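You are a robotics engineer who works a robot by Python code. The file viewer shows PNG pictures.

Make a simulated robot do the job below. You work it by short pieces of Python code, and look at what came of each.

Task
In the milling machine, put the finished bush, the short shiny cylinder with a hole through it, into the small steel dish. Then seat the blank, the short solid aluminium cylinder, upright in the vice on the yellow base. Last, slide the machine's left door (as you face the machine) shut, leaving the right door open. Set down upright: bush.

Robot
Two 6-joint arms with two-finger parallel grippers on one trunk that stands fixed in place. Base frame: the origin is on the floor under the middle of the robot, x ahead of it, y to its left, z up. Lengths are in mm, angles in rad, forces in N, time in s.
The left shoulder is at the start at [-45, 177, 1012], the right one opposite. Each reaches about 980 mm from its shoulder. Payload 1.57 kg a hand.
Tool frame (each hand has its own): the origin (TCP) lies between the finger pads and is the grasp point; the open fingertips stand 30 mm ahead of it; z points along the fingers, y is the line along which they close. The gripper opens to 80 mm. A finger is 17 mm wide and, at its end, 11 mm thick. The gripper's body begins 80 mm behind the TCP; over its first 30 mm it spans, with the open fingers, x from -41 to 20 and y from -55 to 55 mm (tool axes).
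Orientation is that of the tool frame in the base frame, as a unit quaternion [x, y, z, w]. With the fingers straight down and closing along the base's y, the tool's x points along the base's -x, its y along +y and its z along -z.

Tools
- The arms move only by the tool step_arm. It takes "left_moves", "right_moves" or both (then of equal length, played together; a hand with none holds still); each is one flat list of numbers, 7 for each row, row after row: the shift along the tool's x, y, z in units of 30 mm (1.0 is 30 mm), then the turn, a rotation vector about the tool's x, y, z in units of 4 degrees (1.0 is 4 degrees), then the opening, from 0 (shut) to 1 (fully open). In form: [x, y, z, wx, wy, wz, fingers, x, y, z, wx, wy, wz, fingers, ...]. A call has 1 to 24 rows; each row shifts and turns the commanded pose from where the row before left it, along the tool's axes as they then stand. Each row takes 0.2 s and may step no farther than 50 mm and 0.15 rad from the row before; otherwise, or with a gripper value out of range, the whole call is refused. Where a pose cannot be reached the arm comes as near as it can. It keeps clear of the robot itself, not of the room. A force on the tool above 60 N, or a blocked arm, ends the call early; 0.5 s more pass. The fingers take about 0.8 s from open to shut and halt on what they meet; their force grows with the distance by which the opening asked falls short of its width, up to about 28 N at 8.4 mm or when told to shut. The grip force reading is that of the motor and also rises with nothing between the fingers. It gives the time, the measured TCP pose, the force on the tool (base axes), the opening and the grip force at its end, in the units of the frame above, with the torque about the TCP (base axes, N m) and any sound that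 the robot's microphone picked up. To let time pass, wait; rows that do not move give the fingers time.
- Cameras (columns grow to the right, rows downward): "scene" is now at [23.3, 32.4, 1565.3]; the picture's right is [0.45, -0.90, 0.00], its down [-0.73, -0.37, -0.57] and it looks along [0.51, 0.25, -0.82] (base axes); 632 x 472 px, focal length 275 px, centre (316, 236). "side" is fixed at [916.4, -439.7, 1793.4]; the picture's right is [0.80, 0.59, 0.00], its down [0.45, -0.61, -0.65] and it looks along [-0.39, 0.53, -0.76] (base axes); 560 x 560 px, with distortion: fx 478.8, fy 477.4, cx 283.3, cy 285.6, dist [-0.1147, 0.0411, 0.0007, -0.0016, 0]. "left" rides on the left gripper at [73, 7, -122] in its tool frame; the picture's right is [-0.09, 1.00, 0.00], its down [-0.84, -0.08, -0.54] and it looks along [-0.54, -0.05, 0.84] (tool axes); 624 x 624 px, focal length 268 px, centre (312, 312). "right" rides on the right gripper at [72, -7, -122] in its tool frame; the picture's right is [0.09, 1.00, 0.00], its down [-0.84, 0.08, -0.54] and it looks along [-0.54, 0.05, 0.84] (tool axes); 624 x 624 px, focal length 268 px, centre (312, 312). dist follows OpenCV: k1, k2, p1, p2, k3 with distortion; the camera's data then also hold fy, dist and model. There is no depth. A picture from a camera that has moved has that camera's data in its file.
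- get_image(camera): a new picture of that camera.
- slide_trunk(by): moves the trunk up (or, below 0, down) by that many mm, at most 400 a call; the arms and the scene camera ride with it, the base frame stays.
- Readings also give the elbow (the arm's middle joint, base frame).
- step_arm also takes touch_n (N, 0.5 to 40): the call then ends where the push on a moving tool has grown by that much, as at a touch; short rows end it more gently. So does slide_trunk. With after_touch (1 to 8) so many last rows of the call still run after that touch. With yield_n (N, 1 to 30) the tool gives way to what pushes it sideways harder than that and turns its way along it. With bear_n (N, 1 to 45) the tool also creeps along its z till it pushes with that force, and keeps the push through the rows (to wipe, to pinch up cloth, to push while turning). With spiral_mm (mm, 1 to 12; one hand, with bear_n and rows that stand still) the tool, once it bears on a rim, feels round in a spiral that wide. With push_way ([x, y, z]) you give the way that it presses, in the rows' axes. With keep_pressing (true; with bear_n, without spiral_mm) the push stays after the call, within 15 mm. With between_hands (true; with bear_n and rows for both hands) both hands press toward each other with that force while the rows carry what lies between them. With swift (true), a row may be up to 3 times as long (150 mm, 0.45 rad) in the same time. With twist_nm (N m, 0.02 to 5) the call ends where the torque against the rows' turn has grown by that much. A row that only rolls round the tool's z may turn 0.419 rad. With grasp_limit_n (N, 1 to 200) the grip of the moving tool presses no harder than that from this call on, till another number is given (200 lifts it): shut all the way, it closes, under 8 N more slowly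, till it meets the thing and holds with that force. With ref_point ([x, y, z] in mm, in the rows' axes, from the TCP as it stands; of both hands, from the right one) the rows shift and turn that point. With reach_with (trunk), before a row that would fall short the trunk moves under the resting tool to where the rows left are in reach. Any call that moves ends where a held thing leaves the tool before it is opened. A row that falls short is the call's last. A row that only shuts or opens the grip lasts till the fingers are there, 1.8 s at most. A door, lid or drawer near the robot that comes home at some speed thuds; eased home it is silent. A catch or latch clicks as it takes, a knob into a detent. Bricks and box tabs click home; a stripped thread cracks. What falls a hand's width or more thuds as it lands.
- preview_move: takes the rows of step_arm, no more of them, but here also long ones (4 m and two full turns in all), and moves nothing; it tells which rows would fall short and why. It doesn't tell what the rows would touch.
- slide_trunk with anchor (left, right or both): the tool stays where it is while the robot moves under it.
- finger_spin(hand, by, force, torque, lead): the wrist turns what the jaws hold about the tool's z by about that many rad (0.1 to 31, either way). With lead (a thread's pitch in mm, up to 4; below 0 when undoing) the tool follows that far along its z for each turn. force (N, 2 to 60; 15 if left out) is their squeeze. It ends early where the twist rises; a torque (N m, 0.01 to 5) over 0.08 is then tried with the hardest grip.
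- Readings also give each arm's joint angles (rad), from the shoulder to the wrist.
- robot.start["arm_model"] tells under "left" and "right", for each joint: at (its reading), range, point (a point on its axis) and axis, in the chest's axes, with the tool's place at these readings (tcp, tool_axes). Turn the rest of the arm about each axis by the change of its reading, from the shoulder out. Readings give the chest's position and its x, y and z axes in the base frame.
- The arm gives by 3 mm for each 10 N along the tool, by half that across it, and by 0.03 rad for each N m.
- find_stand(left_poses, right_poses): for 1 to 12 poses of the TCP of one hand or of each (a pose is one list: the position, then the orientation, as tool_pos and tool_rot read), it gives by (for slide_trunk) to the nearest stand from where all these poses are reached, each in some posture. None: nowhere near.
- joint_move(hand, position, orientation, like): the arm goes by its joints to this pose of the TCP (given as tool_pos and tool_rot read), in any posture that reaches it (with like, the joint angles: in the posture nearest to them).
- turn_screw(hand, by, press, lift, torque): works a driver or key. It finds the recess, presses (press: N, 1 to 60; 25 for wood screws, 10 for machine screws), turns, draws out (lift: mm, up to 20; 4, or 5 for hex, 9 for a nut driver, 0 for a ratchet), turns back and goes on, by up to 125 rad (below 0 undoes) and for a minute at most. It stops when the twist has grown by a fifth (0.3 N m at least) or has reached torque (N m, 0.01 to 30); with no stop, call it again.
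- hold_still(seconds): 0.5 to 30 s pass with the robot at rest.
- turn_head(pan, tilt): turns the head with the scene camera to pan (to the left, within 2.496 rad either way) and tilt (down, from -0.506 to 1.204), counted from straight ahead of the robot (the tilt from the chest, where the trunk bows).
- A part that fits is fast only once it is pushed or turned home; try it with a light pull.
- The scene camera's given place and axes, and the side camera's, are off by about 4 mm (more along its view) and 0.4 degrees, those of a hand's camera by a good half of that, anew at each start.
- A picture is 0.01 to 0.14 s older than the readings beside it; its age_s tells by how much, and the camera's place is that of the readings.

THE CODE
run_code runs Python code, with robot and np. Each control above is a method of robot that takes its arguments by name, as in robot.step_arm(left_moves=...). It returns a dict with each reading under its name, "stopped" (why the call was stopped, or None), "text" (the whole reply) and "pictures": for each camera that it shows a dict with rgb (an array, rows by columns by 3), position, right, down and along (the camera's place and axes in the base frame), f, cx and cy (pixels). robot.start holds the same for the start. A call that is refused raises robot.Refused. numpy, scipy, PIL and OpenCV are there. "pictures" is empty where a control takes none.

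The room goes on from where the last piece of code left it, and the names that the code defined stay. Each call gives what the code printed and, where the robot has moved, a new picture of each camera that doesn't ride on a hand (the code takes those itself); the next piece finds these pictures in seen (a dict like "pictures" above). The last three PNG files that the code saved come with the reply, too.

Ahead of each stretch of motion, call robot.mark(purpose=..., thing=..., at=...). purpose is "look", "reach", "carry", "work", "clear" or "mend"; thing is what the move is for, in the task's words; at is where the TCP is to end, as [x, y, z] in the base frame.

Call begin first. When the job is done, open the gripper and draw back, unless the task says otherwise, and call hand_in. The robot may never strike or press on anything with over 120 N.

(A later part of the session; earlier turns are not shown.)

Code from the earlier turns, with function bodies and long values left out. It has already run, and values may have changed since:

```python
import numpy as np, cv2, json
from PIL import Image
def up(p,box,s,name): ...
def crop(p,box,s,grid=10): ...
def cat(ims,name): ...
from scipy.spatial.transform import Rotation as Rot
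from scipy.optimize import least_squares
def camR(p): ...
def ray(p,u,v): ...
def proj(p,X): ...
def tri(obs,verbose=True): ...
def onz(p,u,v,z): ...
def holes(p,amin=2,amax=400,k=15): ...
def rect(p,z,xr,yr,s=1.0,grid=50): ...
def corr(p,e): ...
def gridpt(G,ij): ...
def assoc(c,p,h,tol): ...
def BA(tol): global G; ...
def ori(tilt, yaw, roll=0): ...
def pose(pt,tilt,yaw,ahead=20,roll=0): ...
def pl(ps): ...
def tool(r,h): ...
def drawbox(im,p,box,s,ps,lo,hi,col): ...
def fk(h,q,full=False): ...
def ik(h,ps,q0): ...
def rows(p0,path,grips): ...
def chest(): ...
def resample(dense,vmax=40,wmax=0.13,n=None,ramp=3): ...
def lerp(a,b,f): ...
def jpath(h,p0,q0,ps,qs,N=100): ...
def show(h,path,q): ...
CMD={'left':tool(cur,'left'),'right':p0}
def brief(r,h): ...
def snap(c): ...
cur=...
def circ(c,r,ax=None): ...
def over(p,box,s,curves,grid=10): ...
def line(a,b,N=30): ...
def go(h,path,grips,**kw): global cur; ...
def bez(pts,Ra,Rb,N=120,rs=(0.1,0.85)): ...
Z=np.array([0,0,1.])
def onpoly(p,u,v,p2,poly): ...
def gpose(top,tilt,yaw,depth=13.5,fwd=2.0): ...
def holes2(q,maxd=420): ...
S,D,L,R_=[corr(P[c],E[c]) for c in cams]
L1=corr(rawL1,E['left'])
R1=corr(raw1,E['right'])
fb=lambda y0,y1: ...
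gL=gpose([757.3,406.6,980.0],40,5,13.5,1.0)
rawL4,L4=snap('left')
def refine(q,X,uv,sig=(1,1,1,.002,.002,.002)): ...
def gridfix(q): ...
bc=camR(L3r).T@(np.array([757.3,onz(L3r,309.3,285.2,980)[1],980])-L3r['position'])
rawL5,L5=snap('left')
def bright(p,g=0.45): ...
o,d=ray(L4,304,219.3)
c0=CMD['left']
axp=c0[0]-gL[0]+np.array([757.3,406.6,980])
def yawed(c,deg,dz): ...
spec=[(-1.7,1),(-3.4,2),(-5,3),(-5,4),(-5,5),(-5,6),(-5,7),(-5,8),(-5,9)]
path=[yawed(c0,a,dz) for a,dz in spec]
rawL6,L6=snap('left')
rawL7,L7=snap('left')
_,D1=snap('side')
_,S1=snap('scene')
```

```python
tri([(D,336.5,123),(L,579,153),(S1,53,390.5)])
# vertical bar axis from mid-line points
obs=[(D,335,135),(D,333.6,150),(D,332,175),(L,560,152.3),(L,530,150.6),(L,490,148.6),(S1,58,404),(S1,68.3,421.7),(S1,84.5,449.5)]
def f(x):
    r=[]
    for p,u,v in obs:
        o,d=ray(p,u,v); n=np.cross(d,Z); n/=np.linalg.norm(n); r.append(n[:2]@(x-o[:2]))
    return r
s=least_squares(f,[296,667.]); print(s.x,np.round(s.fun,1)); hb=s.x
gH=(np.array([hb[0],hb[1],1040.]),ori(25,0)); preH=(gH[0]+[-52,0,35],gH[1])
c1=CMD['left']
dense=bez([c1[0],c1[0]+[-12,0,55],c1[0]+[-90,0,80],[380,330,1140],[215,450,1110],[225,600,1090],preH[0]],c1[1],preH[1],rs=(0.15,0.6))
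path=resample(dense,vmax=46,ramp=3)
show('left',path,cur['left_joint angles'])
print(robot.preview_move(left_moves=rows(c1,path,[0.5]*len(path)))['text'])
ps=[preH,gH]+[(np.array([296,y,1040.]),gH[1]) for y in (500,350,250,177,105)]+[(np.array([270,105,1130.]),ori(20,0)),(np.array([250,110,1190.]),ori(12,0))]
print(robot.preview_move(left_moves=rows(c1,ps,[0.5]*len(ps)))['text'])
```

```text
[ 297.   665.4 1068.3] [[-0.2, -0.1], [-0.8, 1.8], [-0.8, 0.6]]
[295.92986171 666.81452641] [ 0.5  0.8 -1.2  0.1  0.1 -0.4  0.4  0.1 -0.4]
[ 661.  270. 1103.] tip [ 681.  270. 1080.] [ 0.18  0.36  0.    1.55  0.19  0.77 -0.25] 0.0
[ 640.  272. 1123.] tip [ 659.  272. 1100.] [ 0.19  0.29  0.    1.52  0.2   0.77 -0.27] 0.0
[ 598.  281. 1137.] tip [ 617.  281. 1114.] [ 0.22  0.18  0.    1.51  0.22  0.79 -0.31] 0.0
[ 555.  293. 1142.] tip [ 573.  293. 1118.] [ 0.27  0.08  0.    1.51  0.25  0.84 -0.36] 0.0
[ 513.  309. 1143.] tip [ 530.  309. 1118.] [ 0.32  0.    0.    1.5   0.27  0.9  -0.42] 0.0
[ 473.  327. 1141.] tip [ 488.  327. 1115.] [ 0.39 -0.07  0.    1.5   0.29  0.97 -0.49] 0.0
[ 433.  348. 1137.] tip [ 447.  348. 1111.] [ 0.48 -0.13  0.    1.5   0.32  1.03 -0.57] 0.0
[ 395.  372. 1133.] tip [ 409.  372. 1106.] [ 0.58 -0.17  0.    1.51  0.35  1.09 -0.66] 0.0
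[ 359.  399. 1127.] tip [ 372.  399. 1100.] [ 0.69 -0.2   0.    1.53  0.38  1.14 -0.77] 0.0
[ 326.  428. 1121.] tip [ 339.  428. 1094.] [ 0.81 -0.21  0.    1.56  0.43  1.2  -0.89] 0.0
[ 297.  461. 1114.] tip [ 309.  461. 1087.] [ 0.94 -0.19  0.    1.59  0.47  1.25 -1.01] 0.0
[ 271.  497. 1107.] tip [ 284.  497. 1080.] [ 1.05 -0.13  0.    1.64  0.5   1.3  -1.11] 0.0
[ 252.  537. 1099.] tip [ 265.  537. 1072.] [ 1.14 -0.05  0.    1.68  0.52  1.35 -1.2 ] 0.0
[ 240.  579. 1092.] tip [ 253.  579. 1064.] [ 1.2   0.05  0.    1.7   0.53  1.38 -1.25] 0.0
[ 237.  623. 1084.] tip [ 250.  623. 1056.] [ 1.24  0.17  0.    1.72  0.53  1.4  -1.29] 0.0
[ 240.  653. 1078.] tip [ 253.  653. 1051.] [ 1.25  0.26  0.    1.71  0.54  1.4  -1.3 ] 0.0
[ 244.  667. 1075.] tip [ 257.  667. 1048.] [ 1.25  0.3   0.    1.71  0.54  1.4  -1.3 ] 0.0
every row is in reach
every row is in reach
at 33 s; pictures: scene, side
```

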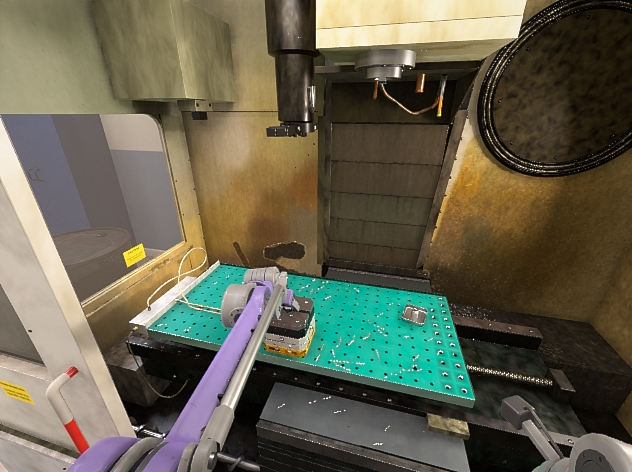

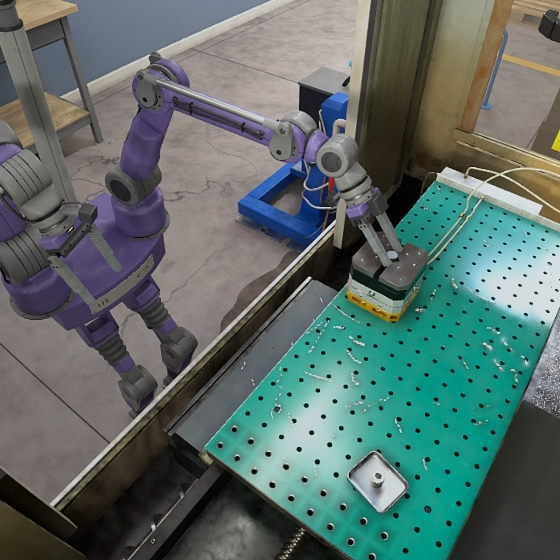

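```python
k=int(np.argmin([np.linalg.norm(d[0]-[636,272,1126]) for d in dense]))
robot.mark(purpose='clear',thing='blank',at=[float(v) for v in dense[k][0]])
go('left',resample(dense[:k+1],vmax=24,ramp=2),0.5)
if cur['stopped'] is None:
    rawL8,L8=snap('left')
    path=resample(dense[k:],vmax=46,ramp=3)
    robot.mark(purpose='reach',thing="left door's handle",at=[float(v) for v in gH[0]])
    go('left',path,np.linspace(0.5,0.7,len(path)))
rawL9,L9=snap('left'); _,D1=snap('side')
bar=[np.array([[hb[0],hb[1]+s,z] for z in (850,950,1060)]) for s in (-10,10)]
over(L9,(0,0,624,624),2,bar,50).save('a.png')
cat([crop(bright(L8,0.7),(240,170,380,300),6,20),crop(D1,(365,225,415,275),14)],'b.png')
```

```text
t 33.9 stopped None | tool_pos=[634.9, 273.4, 1127.4] tool_rot=[-0.001, 0.94, 0.001, 0.341] contact_force=[-0.3, -0.7, 0.4] wrist_torque=[-0.05, 0.06, 0.0] finger_gap=40.7 finger_force=0.0 joint angles=[0.188, 0.272, 0.0, 1.515, 0.192, 0.77, -0.267] chest [-75.0, 1.1, 1015.7]
  err [0.7 0.2 1.5] [0.07 0.12 0.15]
t 37.6 stopped None | tool_pos=[244.3, 667.5, 1076.5] tool_rot=[-0.001, 0.976, 0.0, 0.216] contact_force=[0.4, 0.5, 0.5] wrist_torque=[0.01, -0.01, -0.01] finger_gap=56.2 finger_force=0.1 joint angles=[1.25, 0.302, 0.0, 1.703, 0.538, 1.401, -1.297] chest [-75.0, 1.2, 1015.7]
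  err [0.4 0.7 1.5] [-0.02  0.04  0.11]
at 38 s; pictures: scene, side, a.png, b.png
```

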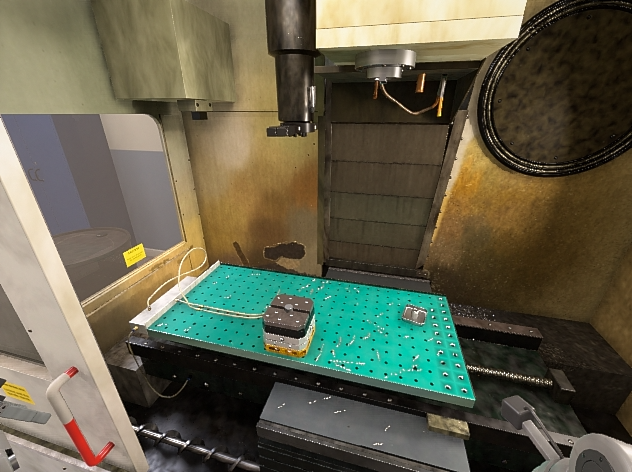

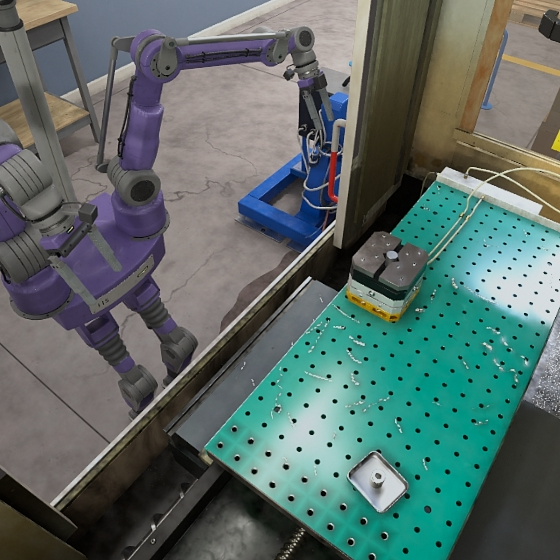

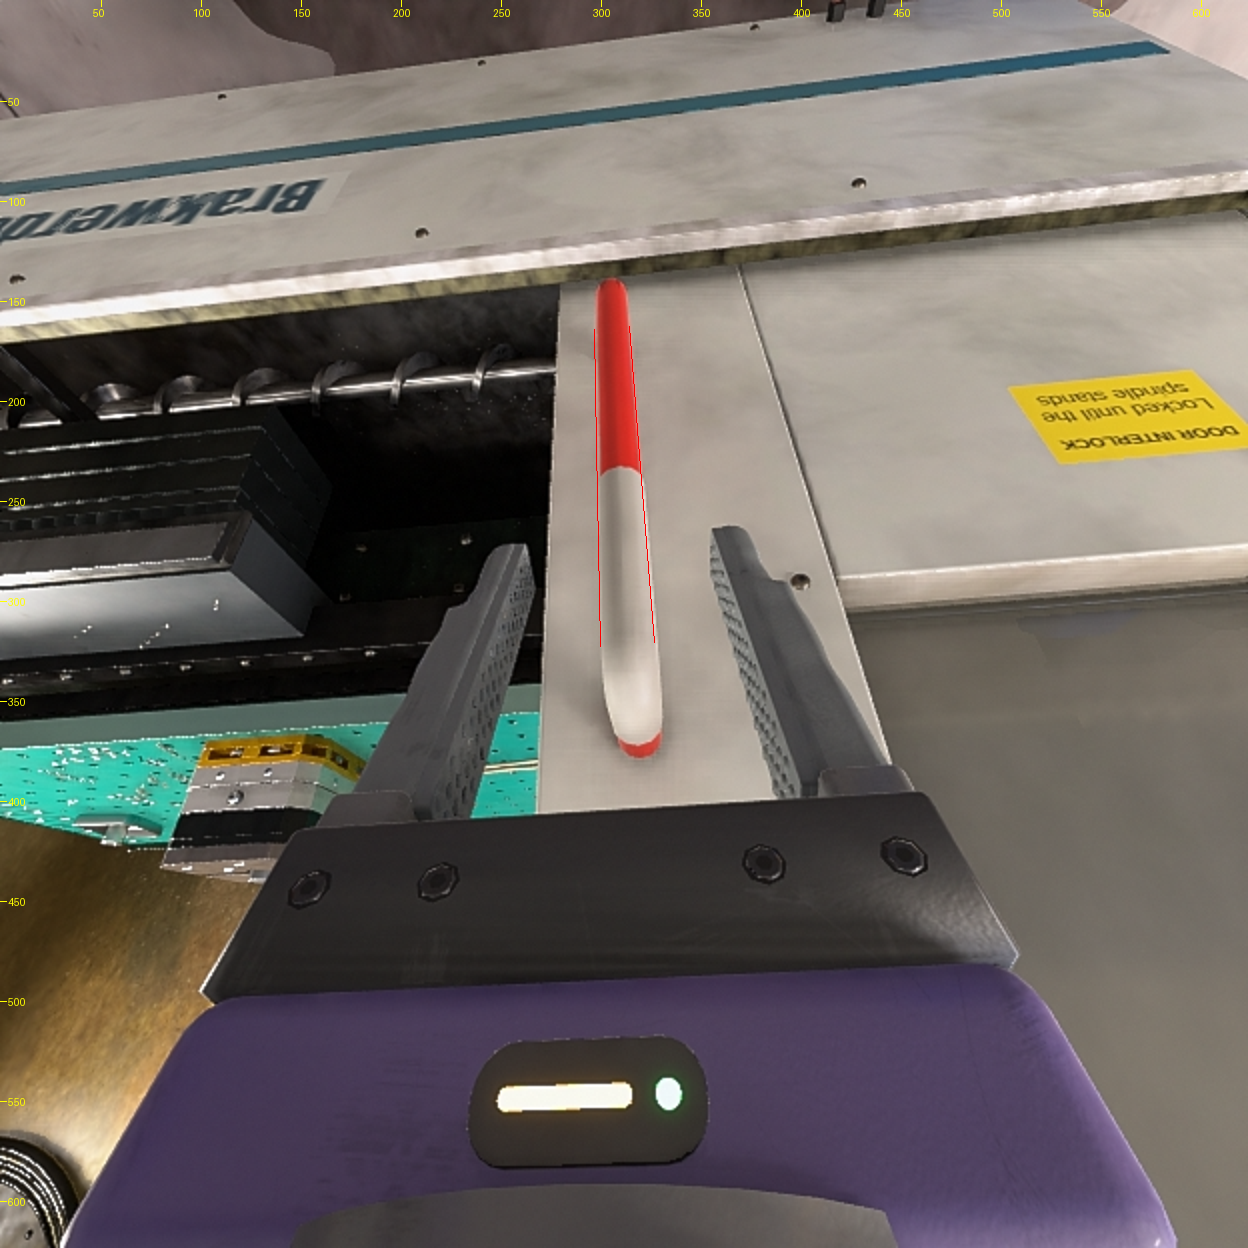

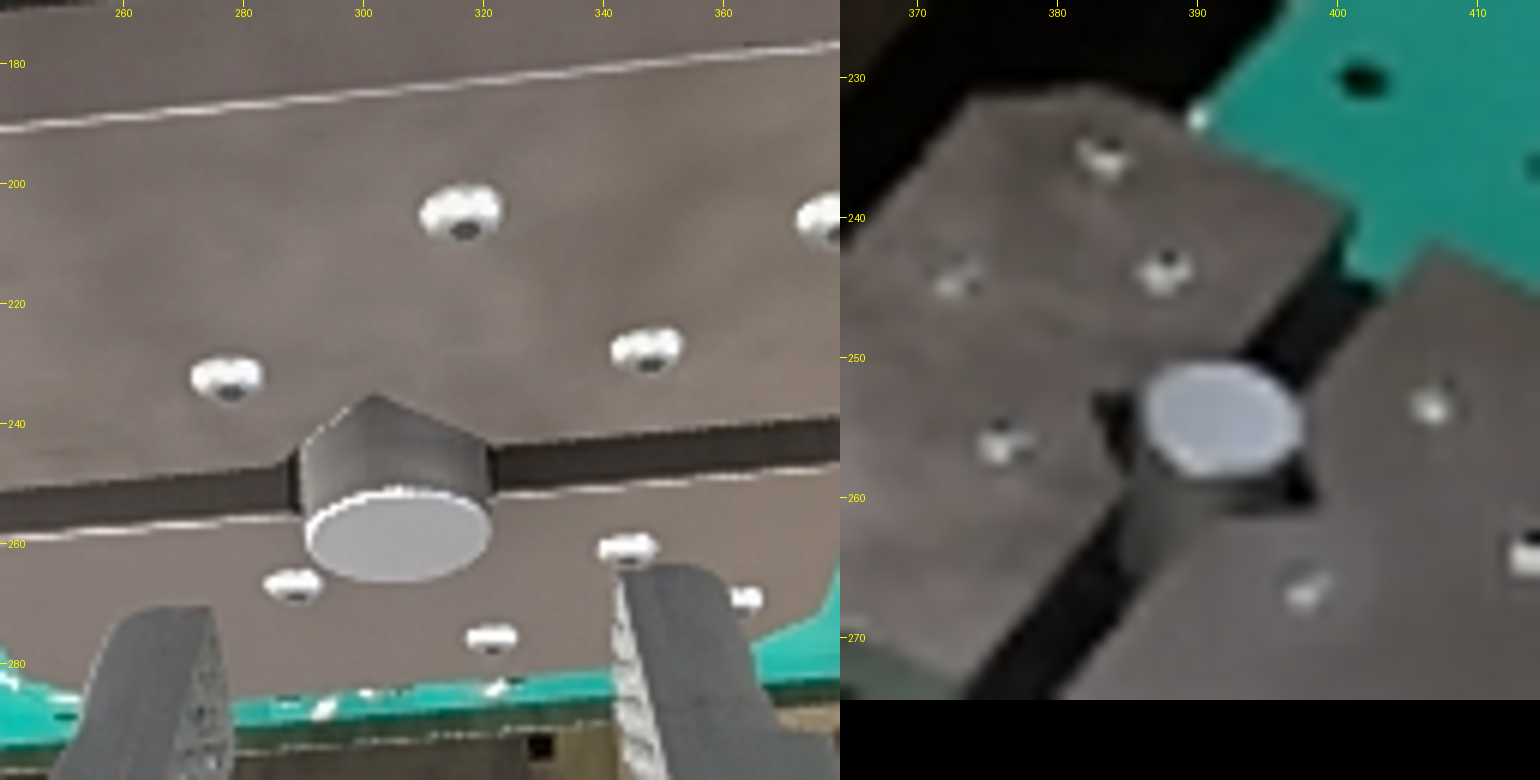

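```python
a=tri([(L,299,252),(R_,420,268)]); b=tri([(L,68,271),(R_,207,249)]); print('centre y',(a[1]+b[1])/2)
gH=(np.array([hb[0]-0.5,hb[1]-0.5,1039.]),gH[1])
path=resample(line(CMD['left'],gH),vmax=22,ramp=2)
go('left',path,np.linspace(0.7,0.55,len(path)))
if cur['stopped'] is None and np.linalg.norm(cur['left_contact_force'])<3:
    go('left',[gH,gH],0.0)
rawL10,L10=snap('left'); Image.fromarray(L10['rgb']).save('a.png')
_,D1=snap('side'); crop(D1,(280,20,380,210),5).save('b.png')
```

```text
[478.6 306.2 814.6] [[0.0, 0.3], [0.1, -0.3]]
[ 466.1 -247.   839.3] [[0.1, 0.3], [0.0, -0.2]]
centre y 29.599703696171034
t 38.8 stopped None | tool_pos=[297.8, 665.2, 1039.1] tool_rot=[-0.002, 0.976, 0.0, 0.216] contact_force=[1.4, -0.3, -0.3] wrist_torque=[0.02, -0.01, -0.01] finger_gap=44.4 finger_force=0.1 joint angles=[1.15, 0.374, 0.0, 1.772, 0.518, 1.349, -1.206] chest [-74.9, 1.1, 1015.7]
  err [ 2.4 -1.1  0.1] [-0.05  0.04  0.22]
t 40.0 stopped None | tool_pos=[296.0, 667.4, 1038.9] tool_rot=[-0.002, 0.976, 0.001, 0.216] contact_force=[1.1, 1.9, 0.8] wrist_torque=[0.0, 0.02, 0.02] finger_gap=18.9 finger_force=28.2 joint angles=[1.15, 0.375, 0.0, 1.772, 0.52, 1.349, -1.206] chest [-75.0, 1.4, 1015.7]
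  err [ 0.6  1.1 -0.1] [0.06 0.04 0.25]
at 40 s; pictures: scene, side, a.png, b.png
```

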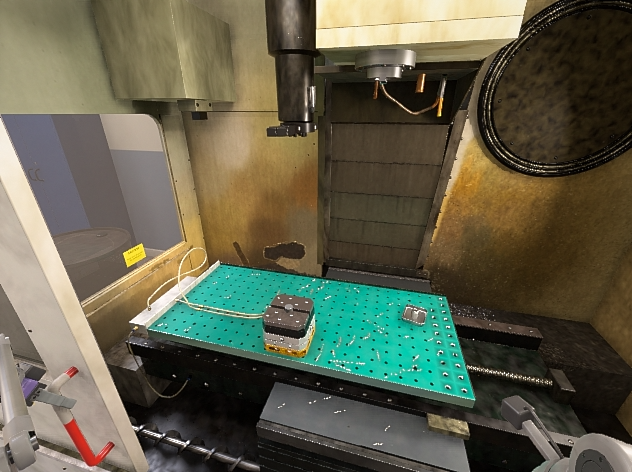

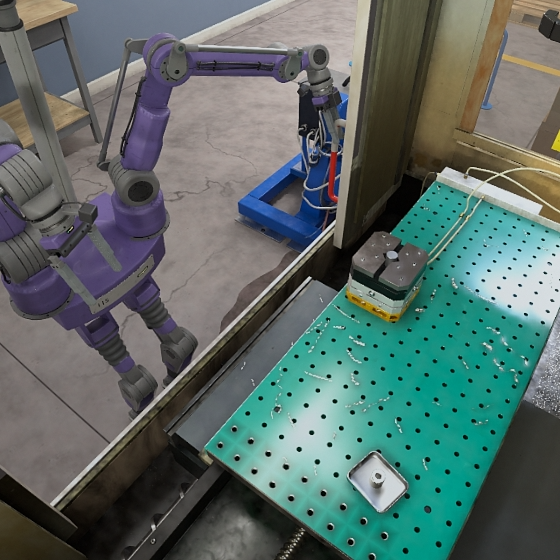

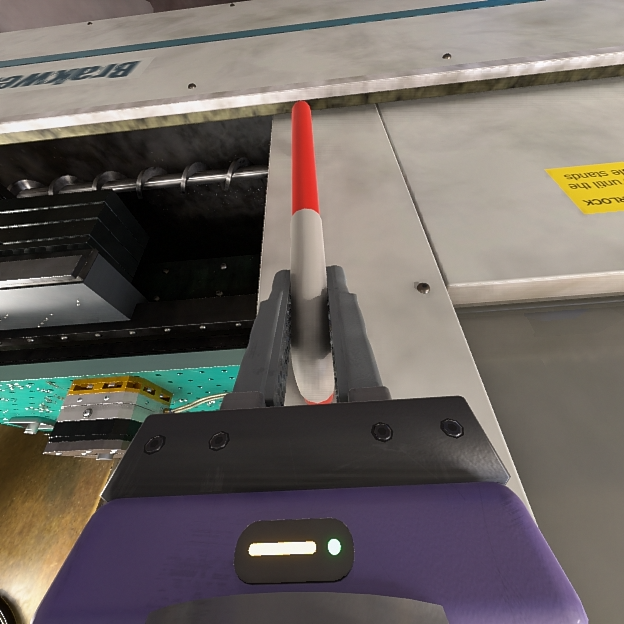

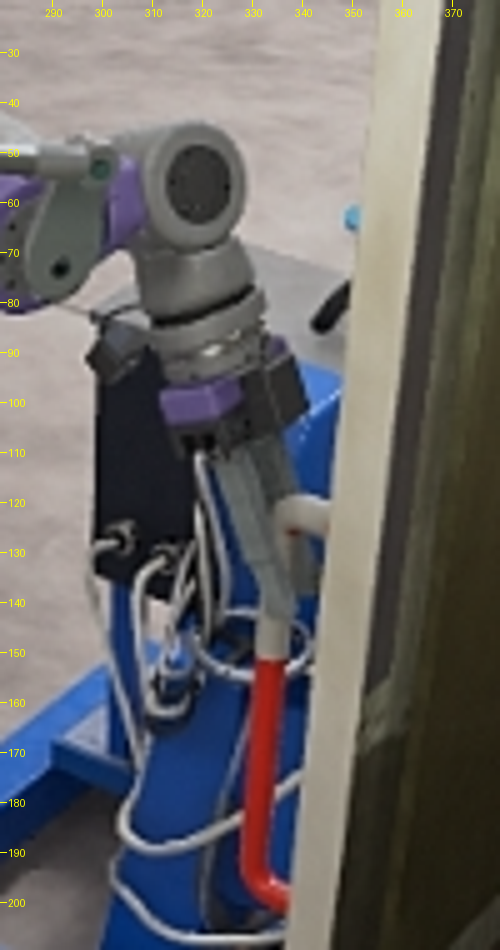

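```python
Y=np.array([0,1.,0])
end=(gH[0]-520*Y,gH[1])
path=resample(line(gH,end,200),vmax=26.5,ramp=5); print(len(path))
print(robot.preview_move(left_moves=rows(gH,[(gH[0]-d*Y,gH[1]) for d in range(40,641,40)],[0]*16))['text'])
robot.mark(purpose='work',thing="machine's left door",at=[float(v) for v in gH[0]-575*Y])
go('left',path,0.0); print(cur['text'])
rawL11,L11=snap('left'); Image.fromarray(L11['rgb']).save('a.png')
```

```text
24
every row is in reach
t 45.3 stopped None | tool_pos=[296.3, 151.4, 1040.1] tool_rot=[-0.005, 0.976, 0.001, 0.218] contact_force=[3.7, 12.3, -0.2] wrist_torque=[-0.1, -0.08, 0.12] finger_gap=18.9 finger_force=28.1 joint angles=[-0.126, -0.609, 0.0, 1.651, -0.086, 1.014, 0.159] chest [-74.5, 0.2, 1014.9]
  err [0.9 5.1 1.1] [-0.01 -0.18  0.58]
time: 45.3
left_tool_pos: [296.3, 151.4, 1040.1]
left_tool_rot: [-0.005, 0.976, 0.001, 0.218]
left_contact_force: [3.7, 12.3, -0.2]
left_wrist_torque: [-0.1, -0.08, 0.12]
left_finger_gap: 18.9
left_finger_force: 28.1
left_joint angles: [-0.126, -0.609, 0.0, 1.651, -0.086, 1.014, 0.159]
left_elbow: [-203.8, 200.3, 1316.8]
right_tool_pos: [286.0, -167.1, 1140.8]
right_tool_rot: [0.972, 0.153, 0.174, -0.024]
right_contact_force: [-0.4, -0.7, -0.9]
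right_wrist_torque: [0.01, 0.01, -0.03]
right_finger_gap: 79.9
right_finger_force: 0.0
right_joint angles: [0.066, -0.593, 0.0, 1.319, 0.145, 1.119, 2.724]
right_elbow: [-202.4, -162.8, 1317.6]
left joints allow a turn about the tool's z of: [3.142, -2.793]
trunk travel left (down, up): [-293.0, 35.0]
chest position: [-74.5, 0.2, 1014.9]
chest axes: [[0.9923, -0.0002, -0.1235], [0.0, 1.0, -0.0014], [0.1235, 0.0014, 0.9923]]
head pan, tilt: [0.25, 0.421]
at 45 s; pictures: scene, side, a.png
```

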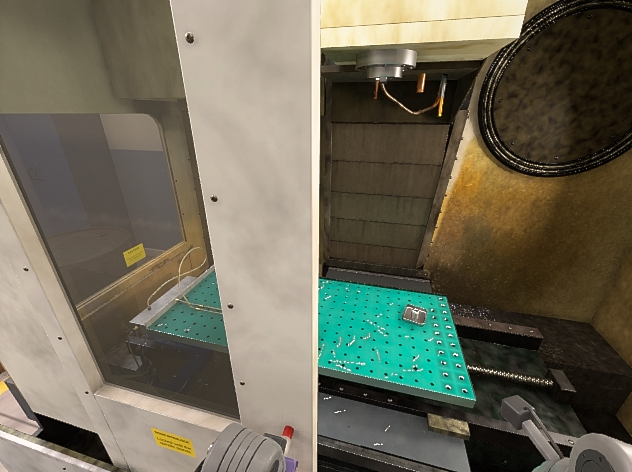

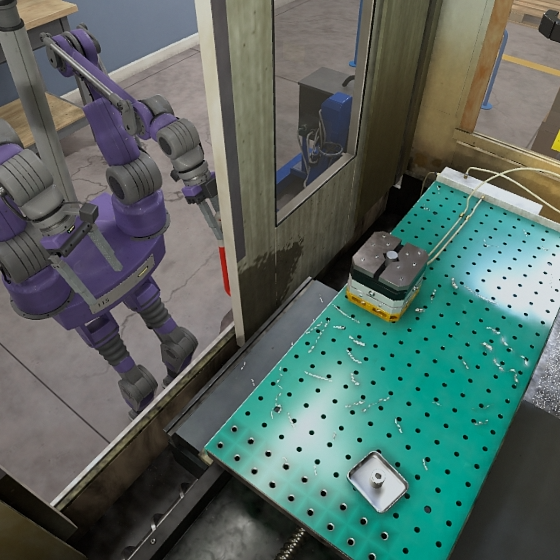

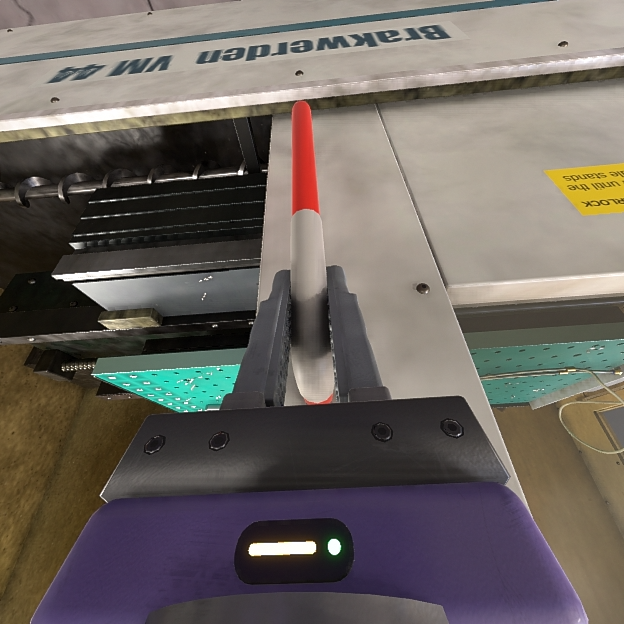

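```python
c0=CMD['left']
path=[(c0[0]-Y*d,c0[1]) for d in np.arange(4.5,100,4.5)]
go('left',path,0.0,touch_n=16); print(cur['text'])
rawL12,L12=snap('left'); Image.fromarray(L12['rgb']).save('a.png')
```

```text
t 48.3 stopped stopped in row 13 (left hand): the force on the tool changed by as much as was asked; the commanded pose now lies on the row's line, as far along as the tool got | tool_pos=[296.1, 106.8, 1040.8] tool_rot=[-0.002, 0.976, 0.0, 0.217] contact_force=[0.9, 9.3, 1.1] wrist_torque=[-0.06, 0.07, 0.02] finger_gap=18.9 finger_force=28.0 joint angles=[-0.319, -0.572, 0.0, 1.674, -0.199, 1.042, 0.377] chest [-74.5, 0.3, 1014.9]
  err [ 0.7 59.5  1.8] [-0.05 -0.07  0.22]
time: 48.3
left_tool_pos: [296.1, 106.8, 1040.8]
left_tool_rot: [-0.002, 0.976, 0.0, 0.217]
left_contact_force: [0.9, 9.3, 1.1]
left_wrist_torque: [-0.06, 0.07, 0.02]
left_finger_gap: 18.9
left_finger_force: 28.0
left_joint angles: [-0.319, -0.572, 0.0, 1.674, -0.199, 1.042, 0.377]
left_elbow: [-187.9, 234.1, 1323.3]
right_tool_pos: [286.0, -167.1, 1140.8]
right_tool_rot: [0.972, 0.153, 0.174, -0.024]
right_contact_force: [-0.4, 0.2, 0.1]
right_wrist_torque: [-0.03, 0.02, 0.02]
right_finger_gap: 79.9
right_finger_force: 0.1
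right_joint angles: [0.066, -0.593, 0.0, 1.319, 0.145, 1.119, 2.724]
right_elbow: [-202.4, -162.8, 1317.6]
left joints allow a turn about the tool's z of: [3.316, -2.618]
trunk travel left (down, up): [-293.0, 35.0]
chest position: [-74.5, 0.3, 1014.9]
chest axes: [[0.9924, -0.0002, -0.1235], [0.0, 1.0, -0.0015], [0.1235, 0.0014, 0.9923]]
head pan, tilt: [0.248, 0.421]
heard: thud
stopped in row 13 (left hand): the force on the tool changed by as much as was asked; the commanded pose now lies on the row's line, as far along as the tool got
at 48 s; pictures: scene, side, a.png
```

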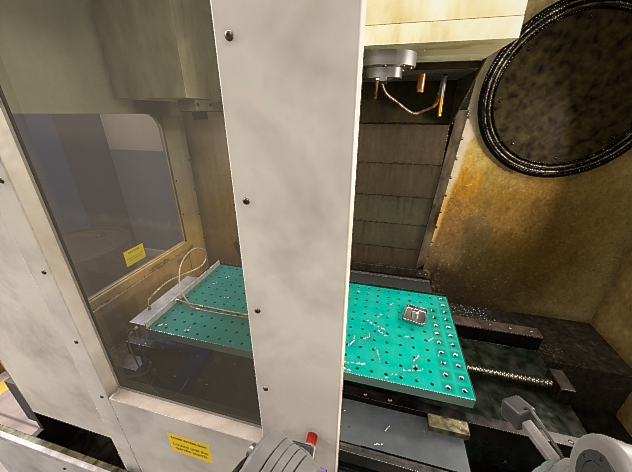

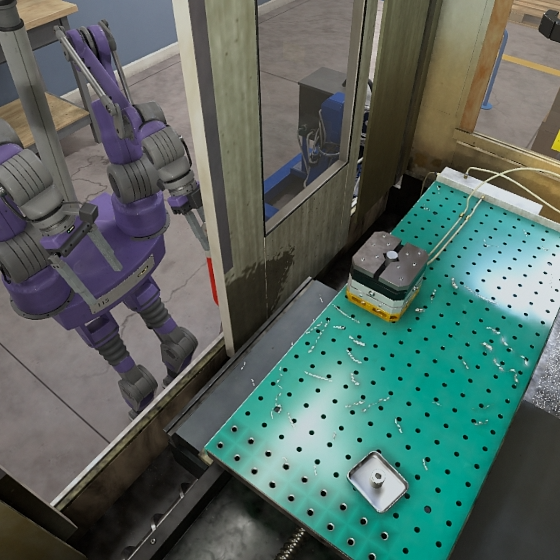

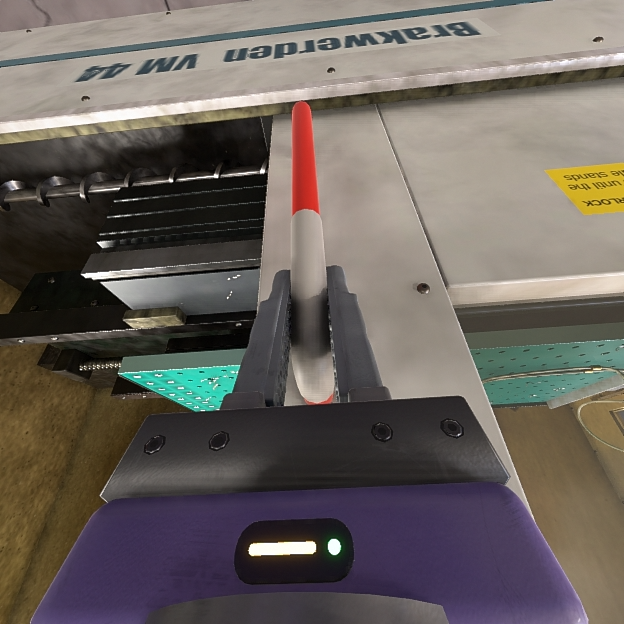

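```python
c1=CMD['left']
fin=(np.array([245,112,1165.]),ori(14,0))
dense=bez([c1[0],c1[0]+[-22,0,70],fin[0]],c1[1],fin[1],rs=(0.1,1))
path=resample(dense,vmax=32,ramp=2)
print(robot.preview_move(left_moves=rows(c1,path,[0.8]*len(path)))['text'])
robot.mark(purpose='clear',thing="machine's left door",at=[float(v) for v in fin[0]])
_,Dpre=snap('side')
go('left',[c1]+path,[0.7]+list(np.linspace(0.7,1,len(path)))); print(cur['text'])
_,Lf=snap('left'); _,Rf=snap('right'); _,Df=snap('side')
cat([Image.fromarray(Lf['rgb']),Image.fromarray(Rf['rgb'])],'a.png')
cat([crop(Dpre,(190,290,260,370),7),crop(Df,(190,290,260,370),7),crop(Df,(340,220,440,520),3,50)],'b.png')
print('right door corner expected at',proj(Rf,[346.5,-490.1,659.8]))
```

```text
every row is in reach
t 51.4 stopped None | tool_pos=[244.4, 110.1, 1165.3] tool_rot=[0.002, 0.993, -0.002, 0.122] contact_force=[-0.8, -0.2, 0.4] wrist_torque=[0.04, 0.01, -0.03] finger_gap=80.0 finger_force=0.1 joint angles=[-0.335, -0.607, 0.0, 1.211, -0.122, 1.223, 0.354] chest [-73.9, -0.9, 1015.4]
  err [-0.6 -1.9  0.3] [-0.2  -0.01 -0.26]
time: 51.4
left_tool_pos: [244.4, 110.1, 1165.3]
left_tool_rot: [0.002, 0.993, -0.002, 0.122]
left_contact_force: [-0.8, -0.2, 0.4]
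left_wrist_torque: [0.04, 0.01, -0.03]
left_finger_gap: 80.0
left_finger_force: 0.1
left_joint angles: [-0.335, -0.607, 0.0, 1.211, -0.122, 1.223, 0.354]
left_elbow: [-193.0, 239.8, 1316.4]
right_tool_pos: [286.3, -168.2, 1140.4]
right_tool_rot: [0.973, 0.152, 0.174, -0.025]
right_contact_force: [0.5, -0.1, 0.2]
right_wrist_torque: [0.0, -0.01, 0.0]
right_finger_gap: 79.9
right_finger_force: 0.0
right_joint angles: [0.066, -0.593, 0.0, 1.319, 0.145, 1.119, 2.724]
right_elbow: [-202.4, -162.8, 1317.6]
left joints allow a turn about the tool's z of: [3.316, -2.618]
trunk travel left (down, up): [-293.0, 35.0]
chest position: [-73.9, -0.9, 1015.4]
chest axes: [[0.9924, 0.0, -0.1233], [0.0, 1.0, 0.0], [0.1233, 0.0, 0.9924]]
head pan, tilt: [0.25, 0.421]
right door corner expected at [[440.75761512 292.47461208]]
at 51 s; pictures: scene, side, a.png, b.png
```

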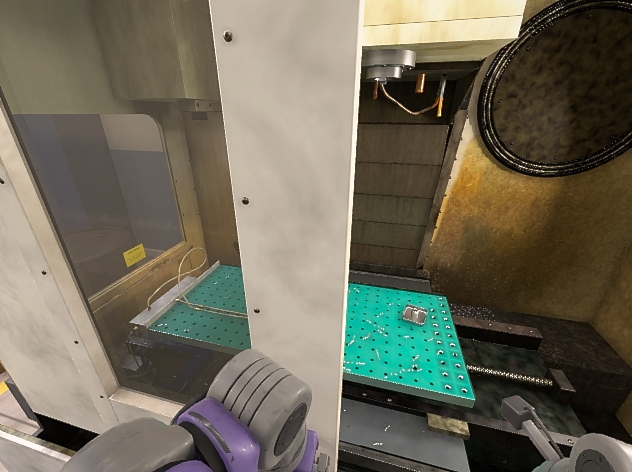

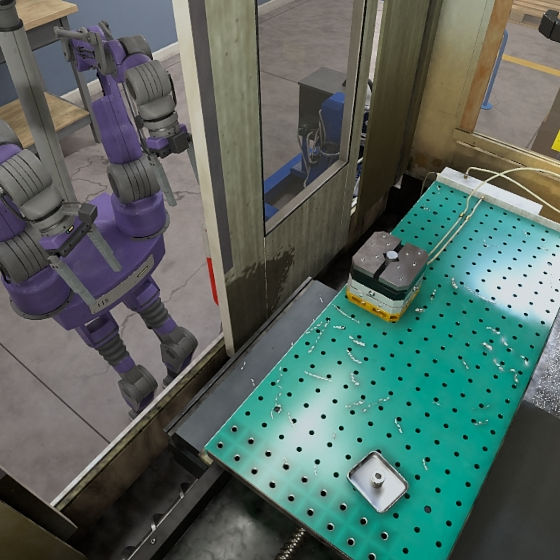

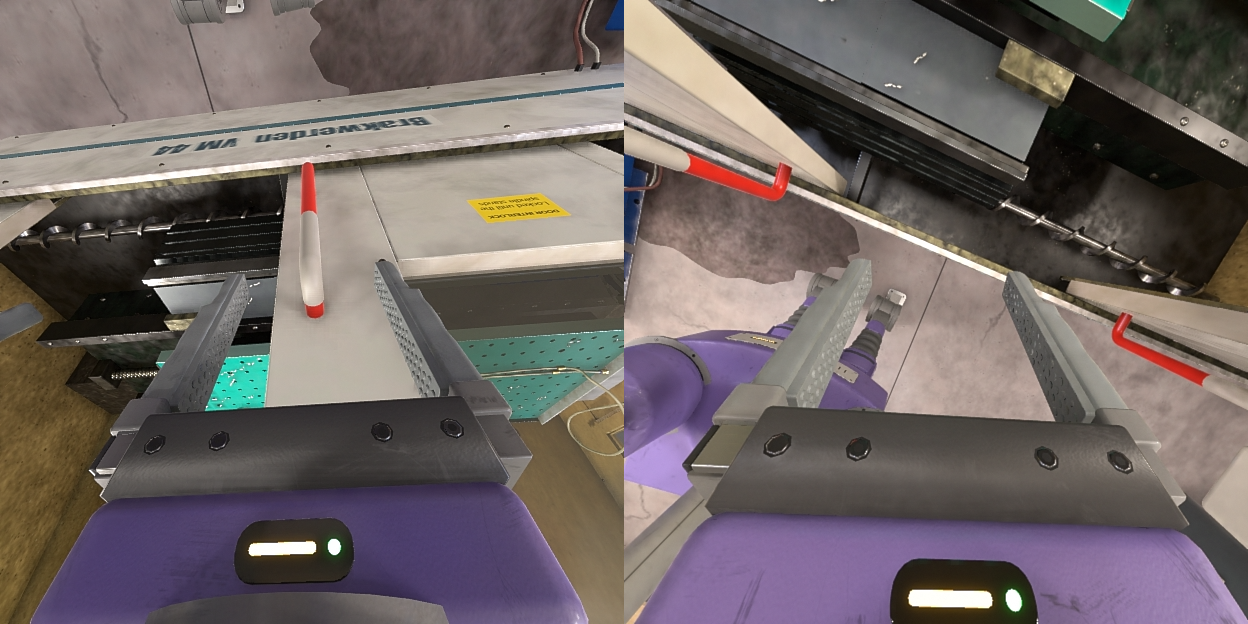

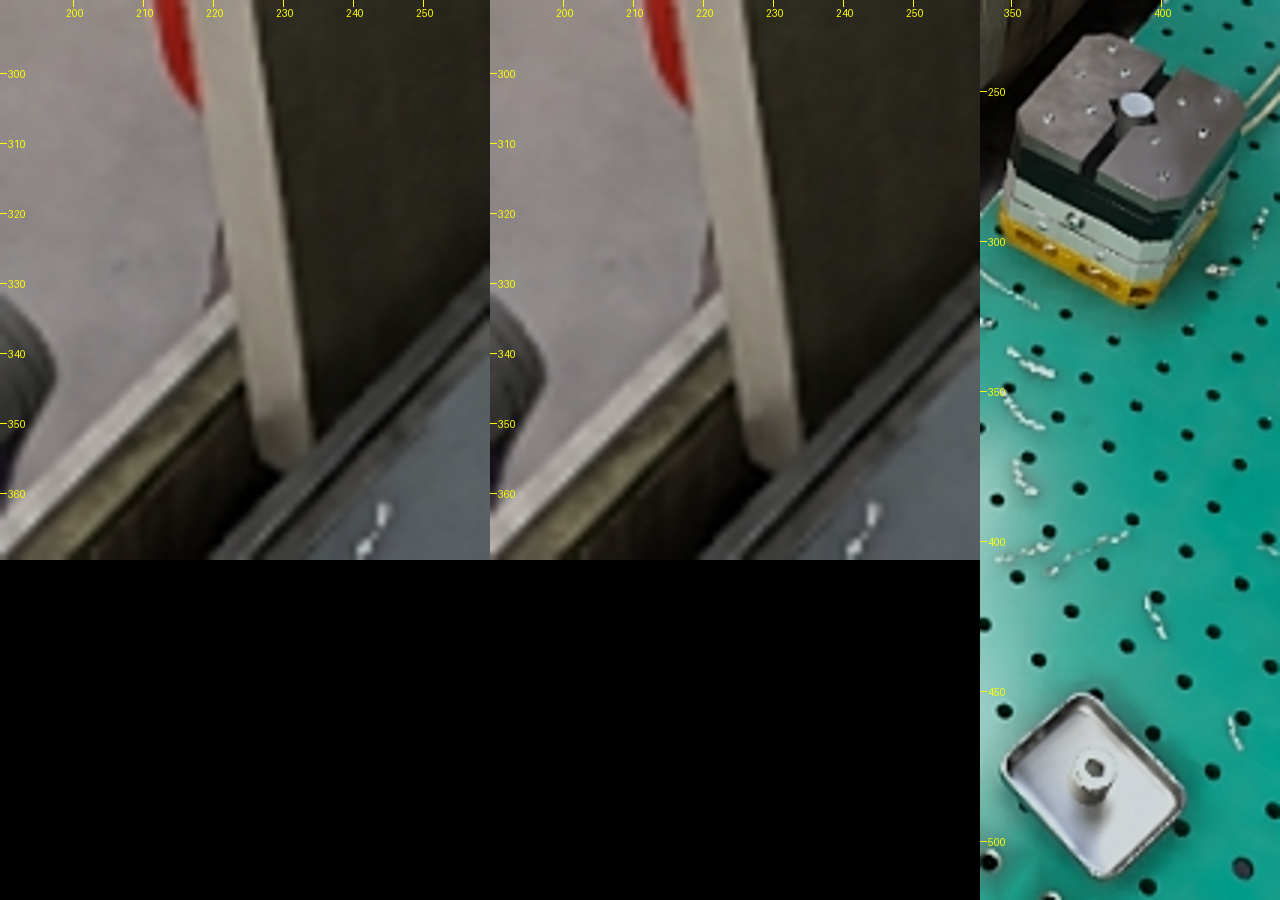

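Request:
hand_in()

```text
Handed in.
```

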